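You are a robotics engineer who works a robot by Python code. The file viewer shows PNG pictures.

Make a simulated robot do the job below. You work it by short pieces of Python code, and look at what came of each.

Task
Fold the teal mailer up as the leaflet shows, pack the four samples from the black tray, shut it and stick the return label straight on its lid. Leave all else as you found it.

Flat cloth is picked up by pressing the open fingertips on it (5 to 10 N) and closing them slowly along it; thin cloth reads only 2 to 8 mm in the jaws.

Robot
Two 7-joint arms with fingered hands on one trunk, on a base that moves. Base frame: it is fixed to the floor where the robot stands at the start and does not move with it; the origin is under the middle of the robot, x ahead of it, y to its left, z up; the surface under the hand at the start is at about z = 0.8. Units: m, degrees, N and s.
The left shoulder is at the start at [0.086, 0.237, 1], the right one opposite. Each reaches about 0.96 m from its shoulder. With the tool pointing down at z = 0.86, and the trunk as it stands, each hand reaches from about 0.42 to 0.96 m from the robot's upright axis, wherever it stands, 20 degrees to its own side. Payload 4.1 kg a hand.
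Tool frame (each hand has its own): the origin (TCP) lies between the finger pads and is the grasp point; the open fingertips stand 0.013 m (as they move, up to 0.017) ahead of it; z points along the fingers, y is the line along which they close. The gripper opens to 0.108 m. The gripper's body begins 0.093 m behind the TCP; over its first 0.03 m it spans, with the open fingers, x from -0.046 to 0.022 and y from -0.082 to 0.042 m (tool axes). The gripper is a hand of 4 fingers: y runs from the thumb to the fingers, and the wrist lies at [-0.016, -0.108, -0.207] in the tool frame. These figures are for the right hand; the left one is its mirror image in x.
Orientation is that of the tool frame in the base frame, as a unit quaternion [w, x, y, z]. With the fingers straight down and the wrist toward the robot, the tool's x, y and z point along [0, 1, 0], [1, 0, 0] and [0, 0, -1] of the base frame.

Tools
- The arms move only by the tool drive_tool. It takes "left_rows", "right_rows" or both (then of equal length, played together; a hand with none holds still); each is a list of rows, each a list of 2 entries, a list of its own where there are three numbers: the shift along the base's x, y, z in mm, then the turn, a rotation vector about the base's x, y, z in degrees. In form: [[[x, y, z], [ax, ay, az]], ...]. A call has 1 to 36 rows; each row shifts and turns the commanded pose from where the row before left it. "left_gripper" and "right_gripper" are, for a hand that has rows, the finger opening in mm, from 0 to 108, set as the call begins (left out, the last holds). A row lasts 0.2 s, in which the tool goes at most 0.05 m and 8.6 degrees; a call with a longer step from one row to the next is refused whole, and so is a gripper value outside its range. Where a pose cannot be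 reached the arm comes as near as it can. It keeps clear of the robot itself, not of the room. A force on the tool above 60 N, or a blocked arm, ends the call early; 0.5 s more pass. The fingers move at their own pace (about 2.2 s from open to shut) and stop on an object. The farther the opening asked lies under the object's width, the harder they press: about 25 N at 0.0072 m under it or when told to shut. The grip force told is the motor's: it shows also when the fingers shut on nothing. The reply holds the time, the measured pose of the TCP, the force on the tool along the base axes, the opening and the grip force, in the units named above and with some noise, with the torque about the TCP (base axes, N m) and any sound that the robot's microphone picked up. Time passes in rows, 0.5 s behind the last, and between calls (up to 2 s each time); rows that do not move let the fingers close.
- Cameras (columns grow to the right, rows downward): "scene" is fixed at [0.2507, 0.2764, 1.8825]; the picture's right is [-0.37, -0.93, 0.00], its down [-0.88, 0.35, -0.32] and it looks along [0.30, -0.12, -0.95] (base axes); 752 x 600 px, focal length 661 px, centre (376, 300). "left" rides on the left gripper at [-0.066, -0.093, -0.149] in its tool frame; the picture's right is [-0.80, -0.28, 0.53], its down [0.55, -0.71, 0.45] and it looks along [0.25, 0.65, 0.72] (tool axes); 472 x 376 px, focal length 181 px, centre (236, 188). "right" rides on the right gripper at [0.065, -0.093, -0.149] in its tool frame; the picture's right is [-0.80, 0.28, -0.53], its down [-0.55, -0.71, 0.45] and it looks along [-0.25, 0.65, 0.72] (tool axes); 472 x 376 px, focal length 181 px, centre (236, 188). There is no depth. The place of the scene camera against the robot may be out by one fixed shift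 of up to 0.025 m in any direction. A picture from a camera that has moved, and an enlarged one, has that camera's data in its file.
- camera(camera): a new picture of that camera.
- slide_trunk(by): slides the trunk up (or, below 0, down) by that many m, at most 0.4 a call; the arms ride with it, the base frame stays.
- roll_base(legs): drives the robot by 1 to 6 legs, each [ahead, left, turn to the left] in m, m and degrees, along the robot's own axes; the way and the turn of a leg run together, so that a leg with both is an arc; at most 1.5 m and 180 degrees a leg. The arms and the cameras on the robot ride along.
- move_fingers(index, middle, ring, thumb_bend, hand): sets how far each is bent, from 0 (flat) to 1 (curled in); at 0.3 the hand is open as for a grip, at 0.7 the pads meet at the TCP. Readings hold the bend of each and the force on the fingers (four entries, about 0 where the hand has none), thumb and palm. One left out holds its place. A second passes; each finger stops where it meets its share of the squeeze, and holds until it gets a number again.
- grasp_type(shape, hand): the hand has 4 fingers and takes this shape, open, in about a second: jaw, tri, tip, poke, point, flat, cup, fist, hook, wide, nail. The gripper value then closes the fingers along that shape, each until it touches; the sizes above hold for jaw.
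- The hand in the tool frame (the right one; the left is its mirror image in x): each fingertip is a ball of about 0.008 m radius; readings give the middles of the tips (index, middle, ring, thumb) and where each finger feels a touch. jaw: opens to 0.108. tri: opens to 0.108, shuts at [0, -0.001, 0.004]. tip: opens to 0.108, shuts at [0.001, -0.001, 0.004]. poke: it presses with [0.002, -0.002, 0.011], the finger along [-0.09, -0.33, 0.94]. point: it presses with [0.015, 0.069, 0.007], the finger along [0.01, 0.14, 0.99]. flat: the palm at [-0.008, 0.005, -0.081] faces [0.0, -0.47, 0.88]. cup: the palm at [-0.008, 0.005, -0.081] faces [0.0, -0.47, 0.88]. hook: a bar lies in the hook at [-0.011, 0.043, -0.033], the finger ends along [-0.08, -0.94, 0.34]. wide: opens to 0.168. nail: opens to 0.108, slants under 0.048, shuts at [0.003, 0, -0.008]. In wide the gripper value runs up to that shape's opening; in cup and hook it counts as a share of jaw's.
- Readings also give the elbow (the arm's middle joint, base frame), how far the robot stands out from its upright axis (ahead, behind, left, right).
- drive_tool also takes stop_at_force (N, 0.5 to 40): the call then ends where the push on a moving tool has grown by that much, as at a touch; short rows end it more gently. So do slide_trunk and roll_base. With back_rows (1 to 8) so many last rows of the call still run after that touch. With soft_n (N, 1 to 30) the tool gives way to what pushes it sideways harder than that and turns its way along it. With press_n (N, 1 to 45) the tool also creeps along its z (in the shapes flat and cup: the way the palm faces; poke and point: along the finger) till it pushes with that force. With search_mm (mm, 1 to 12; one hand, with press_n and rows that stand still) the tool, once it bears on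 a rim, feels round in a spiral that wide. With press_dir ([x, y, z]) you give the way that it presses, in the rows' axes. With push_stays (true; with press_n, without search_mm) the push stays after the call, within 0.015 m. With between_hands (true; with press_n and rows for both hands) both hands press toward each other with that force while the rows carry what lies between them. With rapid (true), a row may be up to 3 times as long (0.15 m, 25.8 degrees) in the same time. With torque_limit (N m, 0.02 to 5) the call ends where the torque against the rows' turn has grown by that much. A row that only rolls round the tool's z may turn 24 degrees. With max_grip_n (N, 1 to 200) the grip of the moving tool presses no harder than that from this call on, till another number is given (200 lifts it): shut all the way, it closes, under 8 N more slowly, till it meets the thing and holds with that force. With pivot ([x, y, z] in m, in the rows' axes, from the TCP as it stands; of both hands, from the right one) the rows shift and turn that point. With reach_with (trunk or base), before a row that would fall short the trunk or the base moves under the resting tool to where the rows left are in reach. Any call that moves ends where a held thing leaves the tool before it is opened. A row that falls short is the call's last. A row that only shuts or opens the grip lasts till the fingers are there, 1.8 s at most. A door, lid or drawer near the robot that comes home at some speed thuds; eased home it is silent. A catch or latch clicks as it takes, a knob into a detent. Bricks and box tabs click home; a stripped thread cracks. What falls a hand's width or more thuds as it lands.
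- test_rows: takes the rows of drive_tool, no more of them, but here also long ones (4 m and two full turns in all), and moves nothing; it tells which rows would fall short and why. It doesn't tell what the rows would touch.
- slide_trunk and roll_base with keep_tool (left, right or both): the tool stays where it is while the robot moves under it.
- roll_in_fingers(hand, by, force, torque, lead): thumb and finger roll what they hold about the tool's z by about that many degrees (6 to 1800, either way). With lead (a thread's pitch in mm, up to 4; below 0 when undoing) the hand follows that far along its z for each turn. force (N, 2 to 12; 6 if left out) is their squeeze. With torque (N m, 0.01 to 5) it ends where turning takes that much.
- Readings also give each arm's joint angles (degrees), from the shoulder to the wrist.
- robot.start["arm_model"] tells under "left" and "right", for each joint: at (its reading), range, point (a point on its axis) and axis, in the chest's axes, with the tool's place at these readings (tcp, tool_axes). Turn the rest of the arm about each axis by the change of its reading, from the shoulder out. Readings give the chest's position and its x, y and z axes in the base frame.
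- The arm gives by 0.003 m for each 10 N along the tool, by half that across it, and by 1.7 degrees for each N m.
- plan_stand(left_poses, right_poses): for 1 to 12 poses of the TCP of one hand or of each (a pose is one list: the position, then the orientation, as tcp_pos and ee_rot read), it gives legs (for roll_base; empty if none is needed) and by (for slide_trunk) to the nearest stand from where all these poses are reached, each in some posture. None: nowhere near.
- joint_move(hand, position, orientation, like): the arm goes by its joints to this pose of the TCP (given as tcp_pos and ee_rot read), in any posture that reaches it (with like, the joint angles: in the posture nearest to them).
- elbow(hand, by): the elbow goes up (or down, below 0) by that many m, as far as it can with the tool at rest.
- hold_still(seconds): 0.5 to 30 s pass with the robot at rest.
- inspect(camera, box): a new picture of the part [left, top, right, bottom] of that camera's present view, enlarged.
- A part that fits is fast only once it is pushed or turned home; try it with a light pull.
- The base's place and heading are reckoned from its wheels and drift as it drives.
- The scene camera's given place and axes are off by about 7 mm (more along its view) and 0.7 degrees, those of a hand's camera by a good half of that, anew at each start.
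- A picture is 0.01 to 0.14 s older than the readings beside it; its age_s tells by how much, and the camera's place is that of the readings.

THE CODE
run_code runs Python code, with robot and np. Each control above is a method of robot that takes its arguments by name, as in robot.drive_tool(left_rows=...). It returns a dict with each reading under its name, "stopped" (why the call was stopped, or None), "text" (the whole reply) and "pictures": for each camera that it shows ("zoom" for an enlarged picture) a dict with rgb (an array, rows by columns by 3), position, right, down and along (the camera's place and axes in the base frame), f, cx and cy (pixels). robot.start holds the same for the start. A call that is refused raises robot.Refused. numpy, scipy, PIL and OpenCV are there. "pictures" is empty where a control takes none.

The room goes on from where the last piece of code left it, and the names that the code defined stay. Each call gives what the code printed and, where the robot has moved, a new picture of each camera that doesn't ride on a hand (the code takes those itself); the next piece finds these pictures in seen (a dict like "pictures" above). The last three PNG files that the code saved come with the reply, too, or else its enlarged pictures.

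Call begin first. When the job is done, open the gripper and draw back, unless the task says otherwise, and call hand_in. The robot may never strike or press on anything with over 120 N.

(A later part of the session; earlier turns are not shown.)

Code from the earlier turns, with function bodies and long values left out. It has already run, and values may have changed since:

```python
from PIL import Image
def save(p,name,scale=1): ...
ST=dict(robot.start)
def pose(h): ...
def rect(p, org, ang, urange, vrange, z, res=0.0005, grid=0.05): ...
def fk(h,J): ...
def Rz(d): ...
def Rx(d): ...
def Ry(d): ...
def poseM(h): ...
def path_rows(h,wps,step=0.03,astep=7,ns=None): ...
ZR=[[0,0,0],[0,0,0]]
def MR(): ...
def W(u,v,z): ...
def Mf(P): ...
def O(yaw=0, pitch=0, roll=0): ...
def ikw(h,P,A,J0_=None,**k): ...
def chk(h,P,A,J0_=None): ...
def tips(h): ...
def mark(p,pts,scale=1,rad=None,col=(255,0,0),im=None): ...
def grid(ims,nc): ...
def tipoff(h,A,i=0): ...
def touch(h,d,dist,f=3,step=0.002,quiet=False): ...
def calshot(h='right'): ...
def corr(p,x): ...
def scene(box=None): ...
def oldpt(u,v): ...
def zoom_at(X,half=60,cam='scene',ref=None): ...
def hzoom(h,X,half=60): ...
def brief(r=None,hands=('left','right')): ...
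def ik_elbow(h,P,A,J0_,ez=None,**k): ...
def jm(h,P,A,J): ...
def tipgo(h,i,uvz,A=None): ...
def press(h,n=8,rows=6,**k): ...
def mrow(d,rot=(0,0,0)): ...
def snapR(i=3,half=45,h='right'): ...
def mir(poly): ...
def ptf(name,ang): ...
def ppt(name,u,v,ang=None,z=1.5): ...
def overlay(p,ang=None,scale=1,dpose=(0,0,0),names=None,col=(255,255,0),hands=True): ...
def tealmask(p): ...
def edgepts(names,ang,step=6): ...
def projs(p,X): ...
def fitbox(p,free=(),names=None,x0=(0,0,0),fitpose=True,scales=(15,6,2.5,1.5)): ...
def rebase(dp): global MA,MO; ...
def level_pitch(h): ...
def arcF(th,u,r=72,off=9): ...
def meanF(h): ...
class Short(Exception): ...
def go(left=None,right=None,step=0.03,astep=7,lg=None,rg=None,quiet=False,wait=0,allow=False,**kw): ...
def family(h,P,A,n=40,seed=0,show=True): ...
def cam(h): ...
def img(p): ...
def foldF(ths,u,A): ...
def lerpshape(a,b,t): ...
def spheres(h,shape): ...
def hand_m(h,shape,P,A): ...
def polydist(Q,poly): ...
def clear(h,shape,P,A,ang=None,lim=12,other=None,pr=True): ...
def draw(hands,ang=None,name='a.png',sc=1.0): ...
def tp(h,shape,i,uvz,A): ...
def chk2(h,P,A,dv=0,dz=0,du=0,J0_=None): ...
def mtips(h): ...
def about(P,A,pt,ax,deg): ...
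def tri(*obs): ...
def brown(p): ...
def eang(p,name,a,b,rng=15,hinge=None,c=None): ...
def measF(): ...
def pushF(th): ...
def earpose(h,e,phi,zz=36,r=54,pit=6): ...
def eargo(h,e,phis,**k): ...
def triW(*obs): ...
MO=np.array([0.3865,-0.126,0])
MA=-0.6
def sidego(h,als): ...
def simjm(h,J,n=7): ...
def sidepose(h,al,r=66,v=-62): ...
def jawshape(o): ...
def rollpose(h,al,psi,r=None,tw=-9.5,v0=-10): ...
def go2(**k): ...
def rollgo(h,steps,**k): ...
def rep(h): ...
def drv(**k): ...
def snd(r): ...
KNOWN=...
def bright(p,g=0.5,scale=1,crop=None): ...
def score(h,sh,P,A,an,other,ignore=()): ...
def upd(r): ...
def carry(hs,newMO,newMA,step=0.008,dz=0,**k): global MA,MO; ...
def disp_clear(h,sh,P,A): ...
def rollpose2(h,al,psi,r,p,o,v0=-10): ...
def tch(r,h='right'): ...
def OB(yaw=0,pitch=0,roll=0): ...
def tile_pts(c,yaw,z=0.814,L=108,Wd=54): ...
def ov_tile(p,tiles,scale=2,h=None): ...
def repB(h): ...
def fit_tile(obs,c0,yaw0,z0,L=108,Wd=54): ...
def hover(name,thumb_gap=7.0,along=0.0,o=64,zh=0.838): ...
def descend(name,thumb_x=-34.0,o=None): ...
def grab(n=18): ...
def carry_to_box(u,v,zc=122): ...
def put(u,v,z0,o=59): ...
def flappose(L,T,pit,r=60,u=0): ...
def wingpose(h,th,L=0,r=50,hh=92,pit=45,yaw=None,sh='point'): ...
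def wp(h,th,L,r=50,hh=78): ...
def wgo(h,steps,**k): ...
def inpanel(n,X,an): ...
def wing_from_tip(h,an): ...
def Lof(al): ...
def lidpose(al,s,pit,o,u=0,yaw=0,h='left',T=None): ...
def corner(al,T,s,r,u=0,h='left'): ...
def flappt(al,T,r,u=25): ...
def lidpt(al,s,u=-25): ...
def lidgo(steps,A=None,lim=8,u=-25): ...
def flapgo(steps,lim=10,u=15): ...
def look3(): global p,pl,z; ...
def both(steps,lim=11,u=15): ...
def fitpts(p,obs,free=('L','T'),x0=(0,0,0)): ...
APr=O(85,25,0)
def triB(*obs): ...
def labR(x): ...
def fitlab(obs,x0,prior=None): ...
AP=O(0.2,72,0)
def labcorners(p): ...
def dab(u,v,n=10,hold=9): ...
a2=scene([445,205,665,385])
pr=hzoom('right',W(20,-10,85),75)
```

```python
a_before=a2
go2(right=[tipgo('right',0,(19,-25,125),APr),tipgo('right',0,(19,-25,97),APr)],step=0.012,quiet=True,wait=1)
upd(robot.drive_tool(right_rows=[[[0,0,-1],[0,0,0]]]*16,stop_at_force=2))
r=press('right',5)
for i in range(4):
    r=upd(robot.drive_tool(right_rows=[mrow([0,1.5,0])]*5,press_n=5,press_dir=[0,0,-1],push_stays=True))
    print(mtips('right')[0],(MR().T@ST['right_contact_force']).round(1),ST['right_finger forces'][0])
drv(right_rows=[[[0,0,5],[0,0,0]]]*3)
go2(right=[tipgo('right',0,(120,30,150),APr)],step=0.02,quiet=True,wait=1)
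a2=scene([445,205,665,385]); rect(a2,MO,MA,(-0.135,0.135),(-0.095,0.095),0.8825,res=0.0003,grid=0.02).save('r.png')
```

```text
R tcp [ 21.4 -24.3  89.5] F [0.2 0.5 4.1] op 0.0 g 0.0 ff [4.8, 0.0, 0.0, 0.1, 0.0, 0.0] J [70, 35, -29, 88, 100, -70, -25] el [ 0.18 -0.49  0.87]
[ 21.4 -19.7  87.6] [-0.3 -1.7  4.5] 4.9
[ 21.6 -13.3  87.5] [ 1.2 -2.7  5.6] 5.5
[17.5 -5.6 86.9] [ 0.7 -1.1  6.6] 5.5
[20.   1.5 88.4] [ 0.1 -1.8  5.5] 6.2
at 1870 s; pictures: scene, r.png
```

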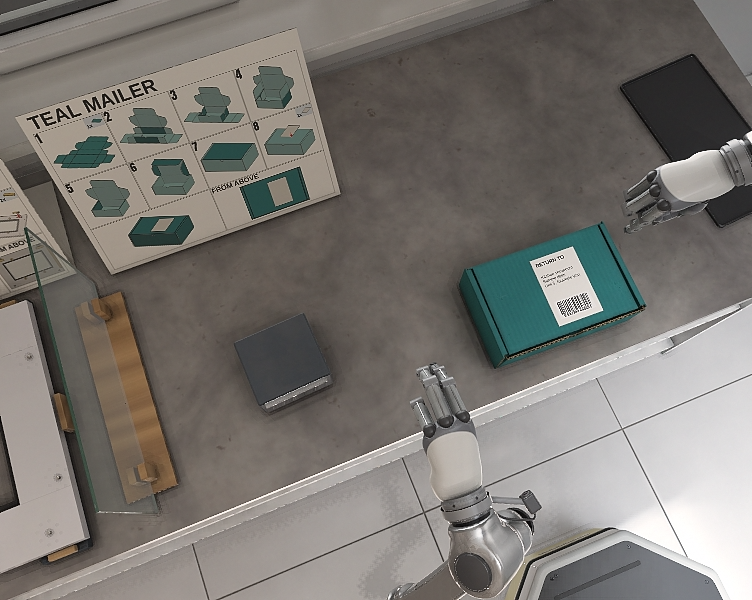

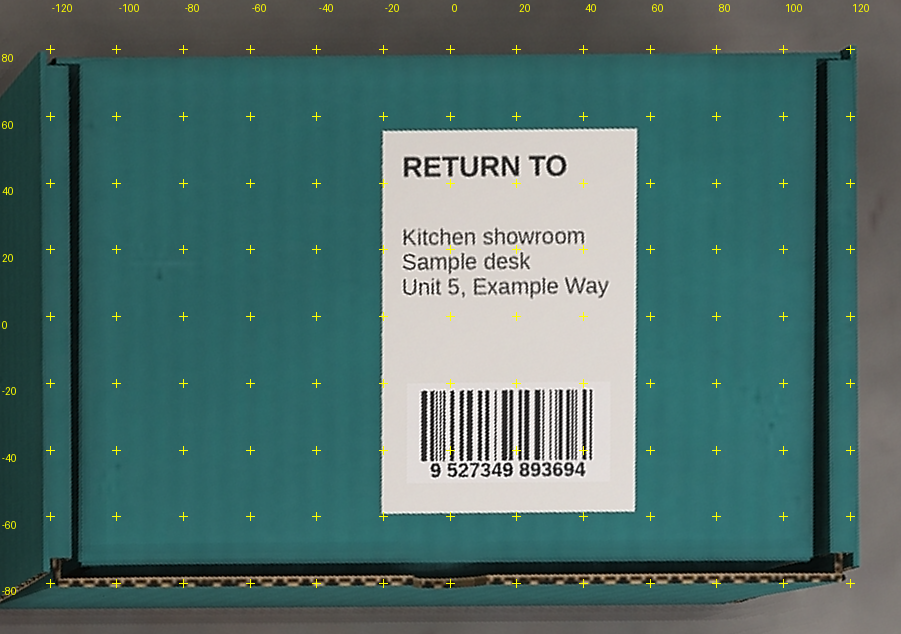

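```python
go2(right=[tipgo('right',0,(67,0,125),APr),tipgo('right',0,(67,0,97),APr)],step=0.012,quiet=True,wait=1)
upd(robot.drive_tool(right_rows=[[[0,0,-1],[0,0,0]]]*16,stop_at_force=2))
r=press('right',3)
for i in range(4):
    r=upd(robot.drive_tool(right_rows=[mrow([-1.0,0,0])]*5,press_n=3,press_dir=[0,0,-1],push_stays=True))
    print(mtips('right')[0],(MR().T@ST['right_contact_force']).round(1),ST['right_finger forces'][0])
drv(right_rows=[[[0,0,5],[0,0,0]]]*3)
go2(right=[tipgo('right',0,(120,30,150),APr)],step=0.02,quiet=True,wait=1)
a2=scene([445,205,665,385]); rect(a2,MO,MA,(-0.135,0.135),(-0.095,0.095),0.8825,res=0.0003,grid=0.02).save('r.png')
```

```text
R tcp [70.3  1.5 90.1] F [ 0.6 -0.2  2.3] op 0.0 g 0.1 ff [2.8, 0.0, 0.0, 0.1, 0.0, 0.1] J [70, 37, -26, 82, 103, -75, -32] el [ 0.18 -0.51  0.87]
[64.2 -0.8 88. ] [-0.9  1.6  3.8] 3.2
[59.9 -1.3 88.7] [1.2 0.8 2.8] 4.0
[54.  -2.4 86.9] [1.  0.  2.3] 3.6
[47.7 -3.5 86.9] [2.2 0.6 4.7] 6.6
at 1885 s; pictures: scene, r.png
```

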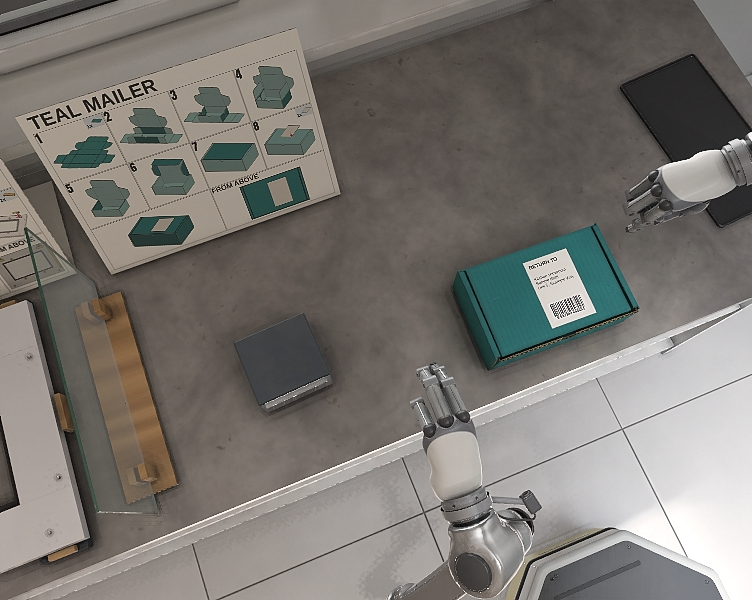

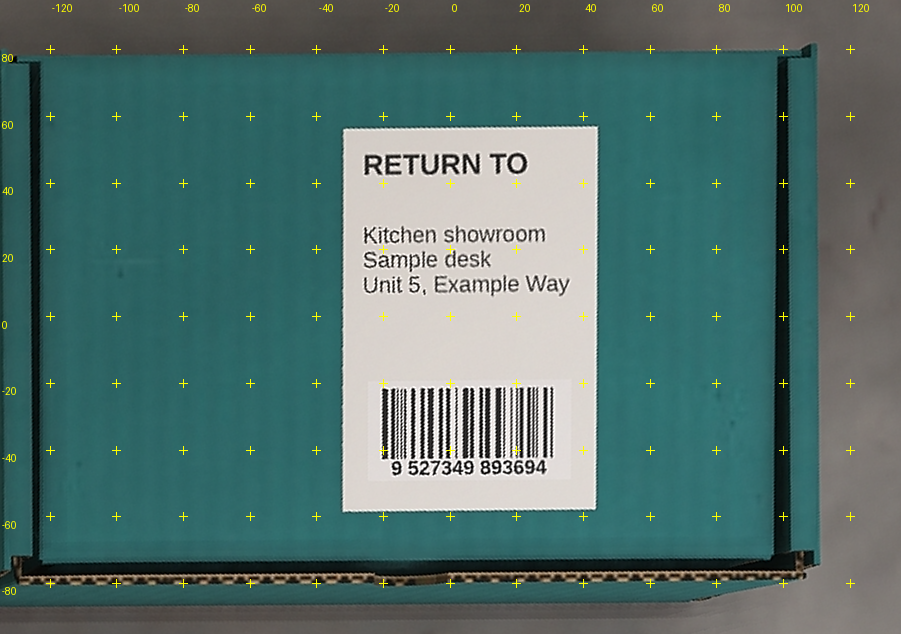

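```python
rebase([-12.5,1,0.2])
go2(right=[(W(230,-30,210),APr)],left=[(W(-280,-110,230),O(0,62,0))],step=0.02,quiet=True)
upd(robot.grasp_type(shape='jaw',hand='right')); upd(robot.grasp_type(shape='jaw',hand='left'))
drv(left_rows=[ZR]*6,right_rows=[ZR]*6,left_gripper=108,right_gripper=108,max_grip_n=200)
pr=hzoom('right',W(0,0,50),60); pl=hzoom('left',W(0,0,50),70)
im=Image.new('RGB',(944*2,752)); im.paste(bright(pl,0.6,2),(0,0)); im.paste(bright(pr,0.6,2),(944,0)); im.save('sides.png')
r=upd(robot.slide_trunk(by=0.12)); brief(r)
r=upd(robot.roll_base(legs=[[-0.15,0,0]])); brief(r)
upd(robot.hold_still(seconds=30))
s1=robot.camera(camera='scene')['pictures']['scene']; s0=robot.start['pictures']['scene']
im=Image.new('RGB',(752*2,600)); im.paste(Image.fromarray(s0['rgb']),(0,0)); im.paste(Image.fromarray(s1['rgb']),(752,0)); im.save('cmp.png')
a2=scene([440,205,660,385]); save(a2,'a.png')
print(ST['left_opening'],ST['right_opening'])
```

```text
frame [ 0.4623 -0.0957  0.    ] -2.0020033940120996
L tcp [-279.8 -108.3  347.7] F [-0.3 -0.3  0.5] op 0.1059 g 0.0 ff [0.0, 0.1, 0.0, 0.0, 0.0, 0.1] J [34, 54, -4, 138, 10, -70, 48] el [0.03 0.4  0.88]
R tcp [230.9 -29.8 331.6] F [0.8 0.  0.2] op 0.1055 g 0.2 ff [0.0, 0.0, 0.1, 0.0, 0.0, 0.1] J [76, 50, -17, 76, 116, -90, -32] el [ 0.15 -0.57  1.06]
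L tcp [-278.5 -256.   345.5] F [ 0.1  0.2 -0.5] op 0.1059 g 0.1 ff [0.0, 0.0, 0.0, 0.0, 0.1, 0.0] J [34, 54, -4, 138, 10, -70, 48] el [-0.12  0.4   0.88]
R tcp [ 231.1 -176.3  327.6] F [-0.1  0.2  0.2] op 0.1055 g 0.0 ff [0.0, 0.1, 0.0, 0.0, 0.0, 0.1] J [76, 50, -17, 76, 116, -90, -32] el [-0.   -0.57  1.07]
0.1059 0.1055
at 1924 s; pictures: scene, sides.png, cmp.png, a.png
```

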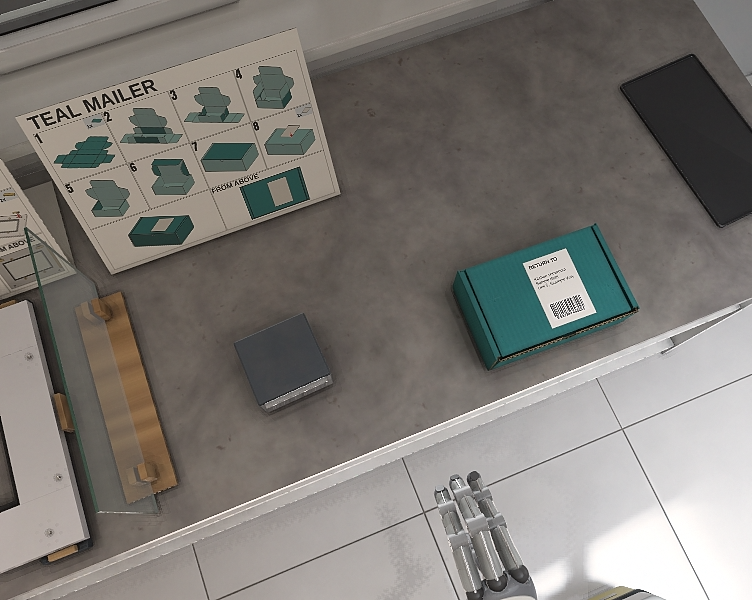

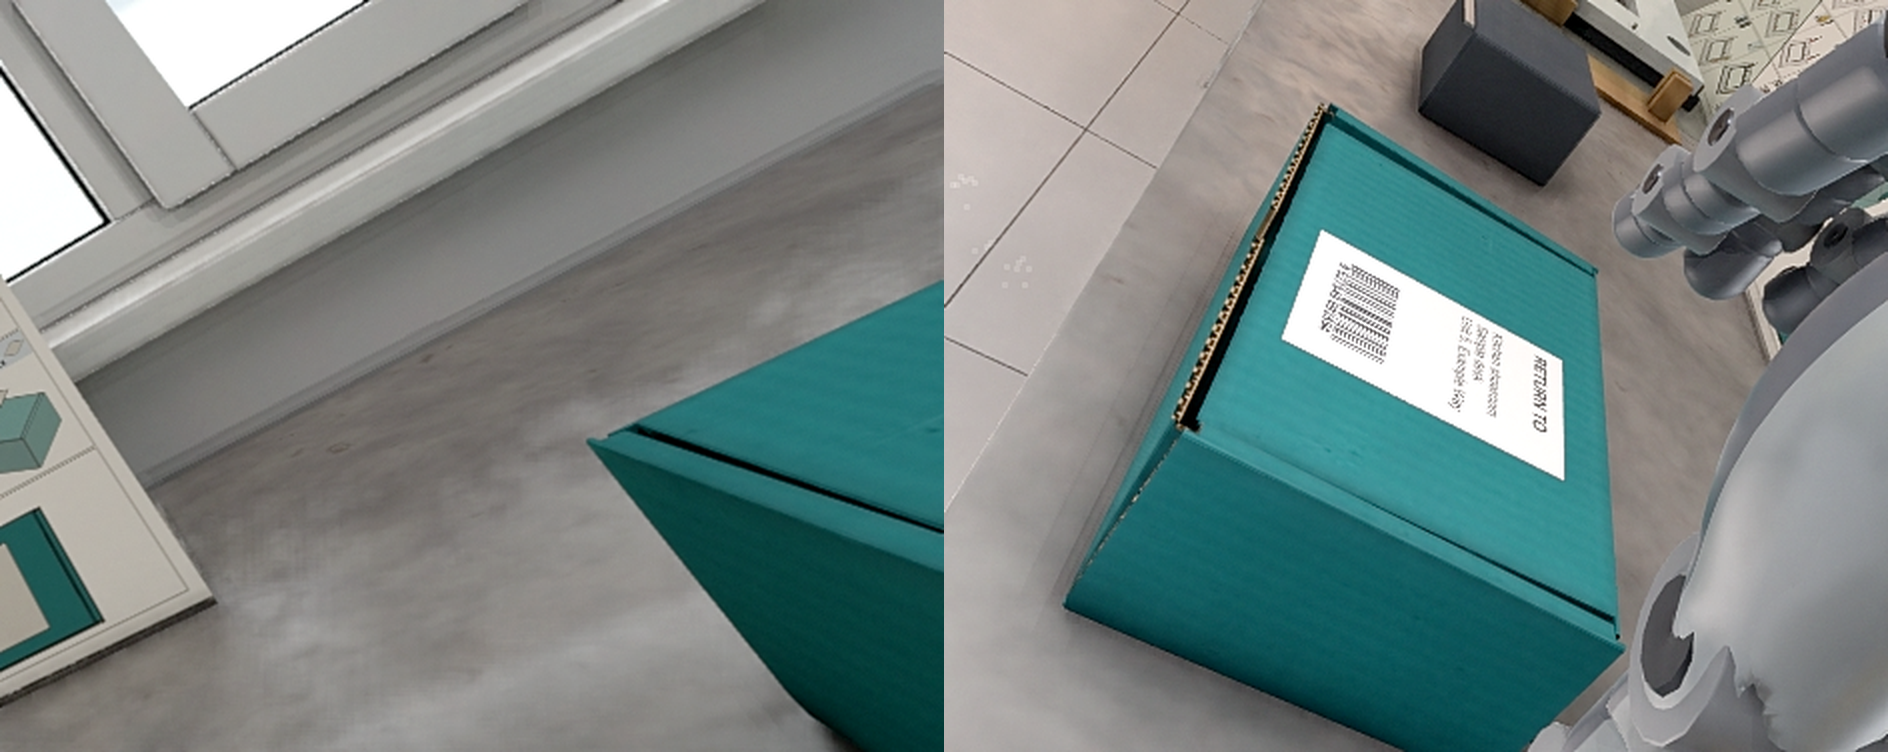

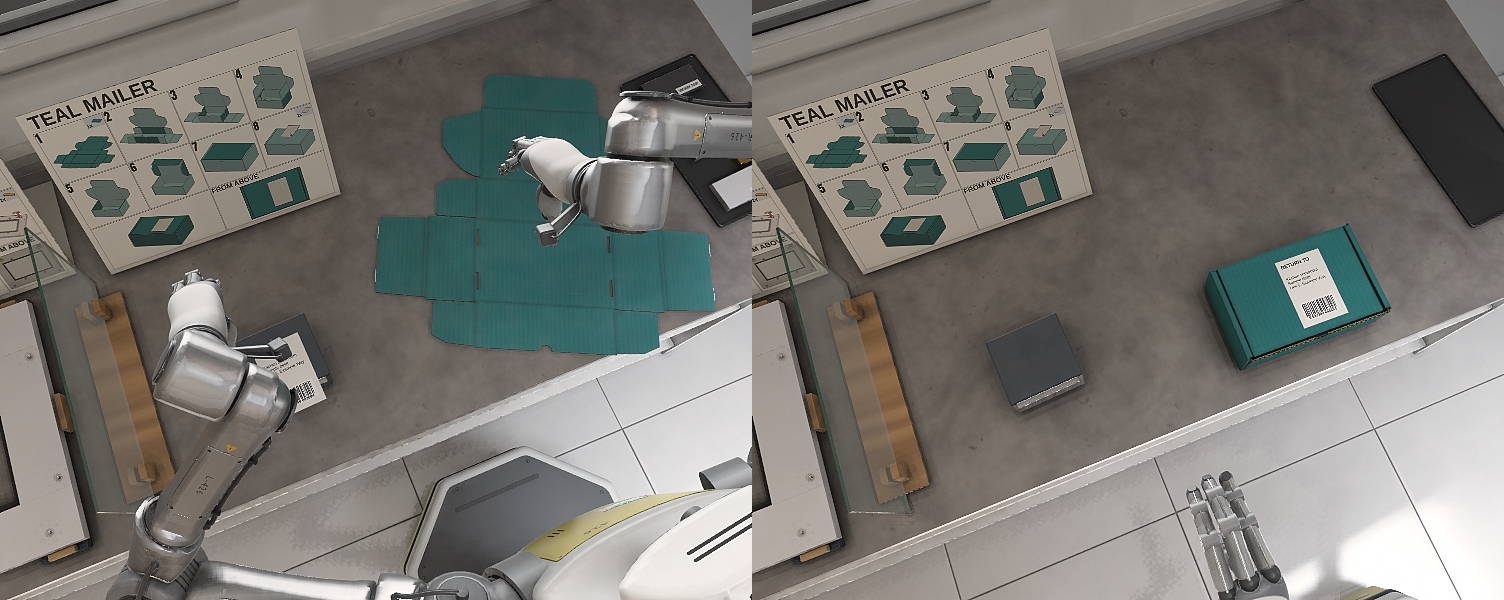

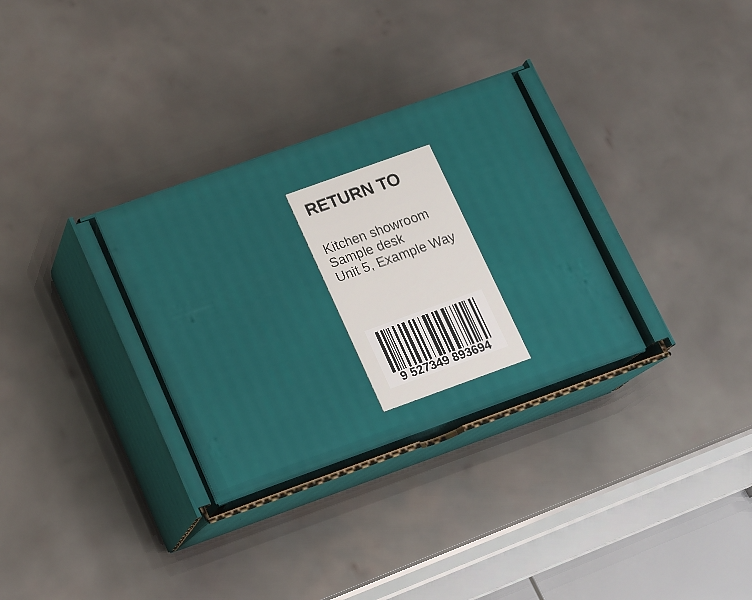

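Request:
hand_in()

```text
Handed in.
```

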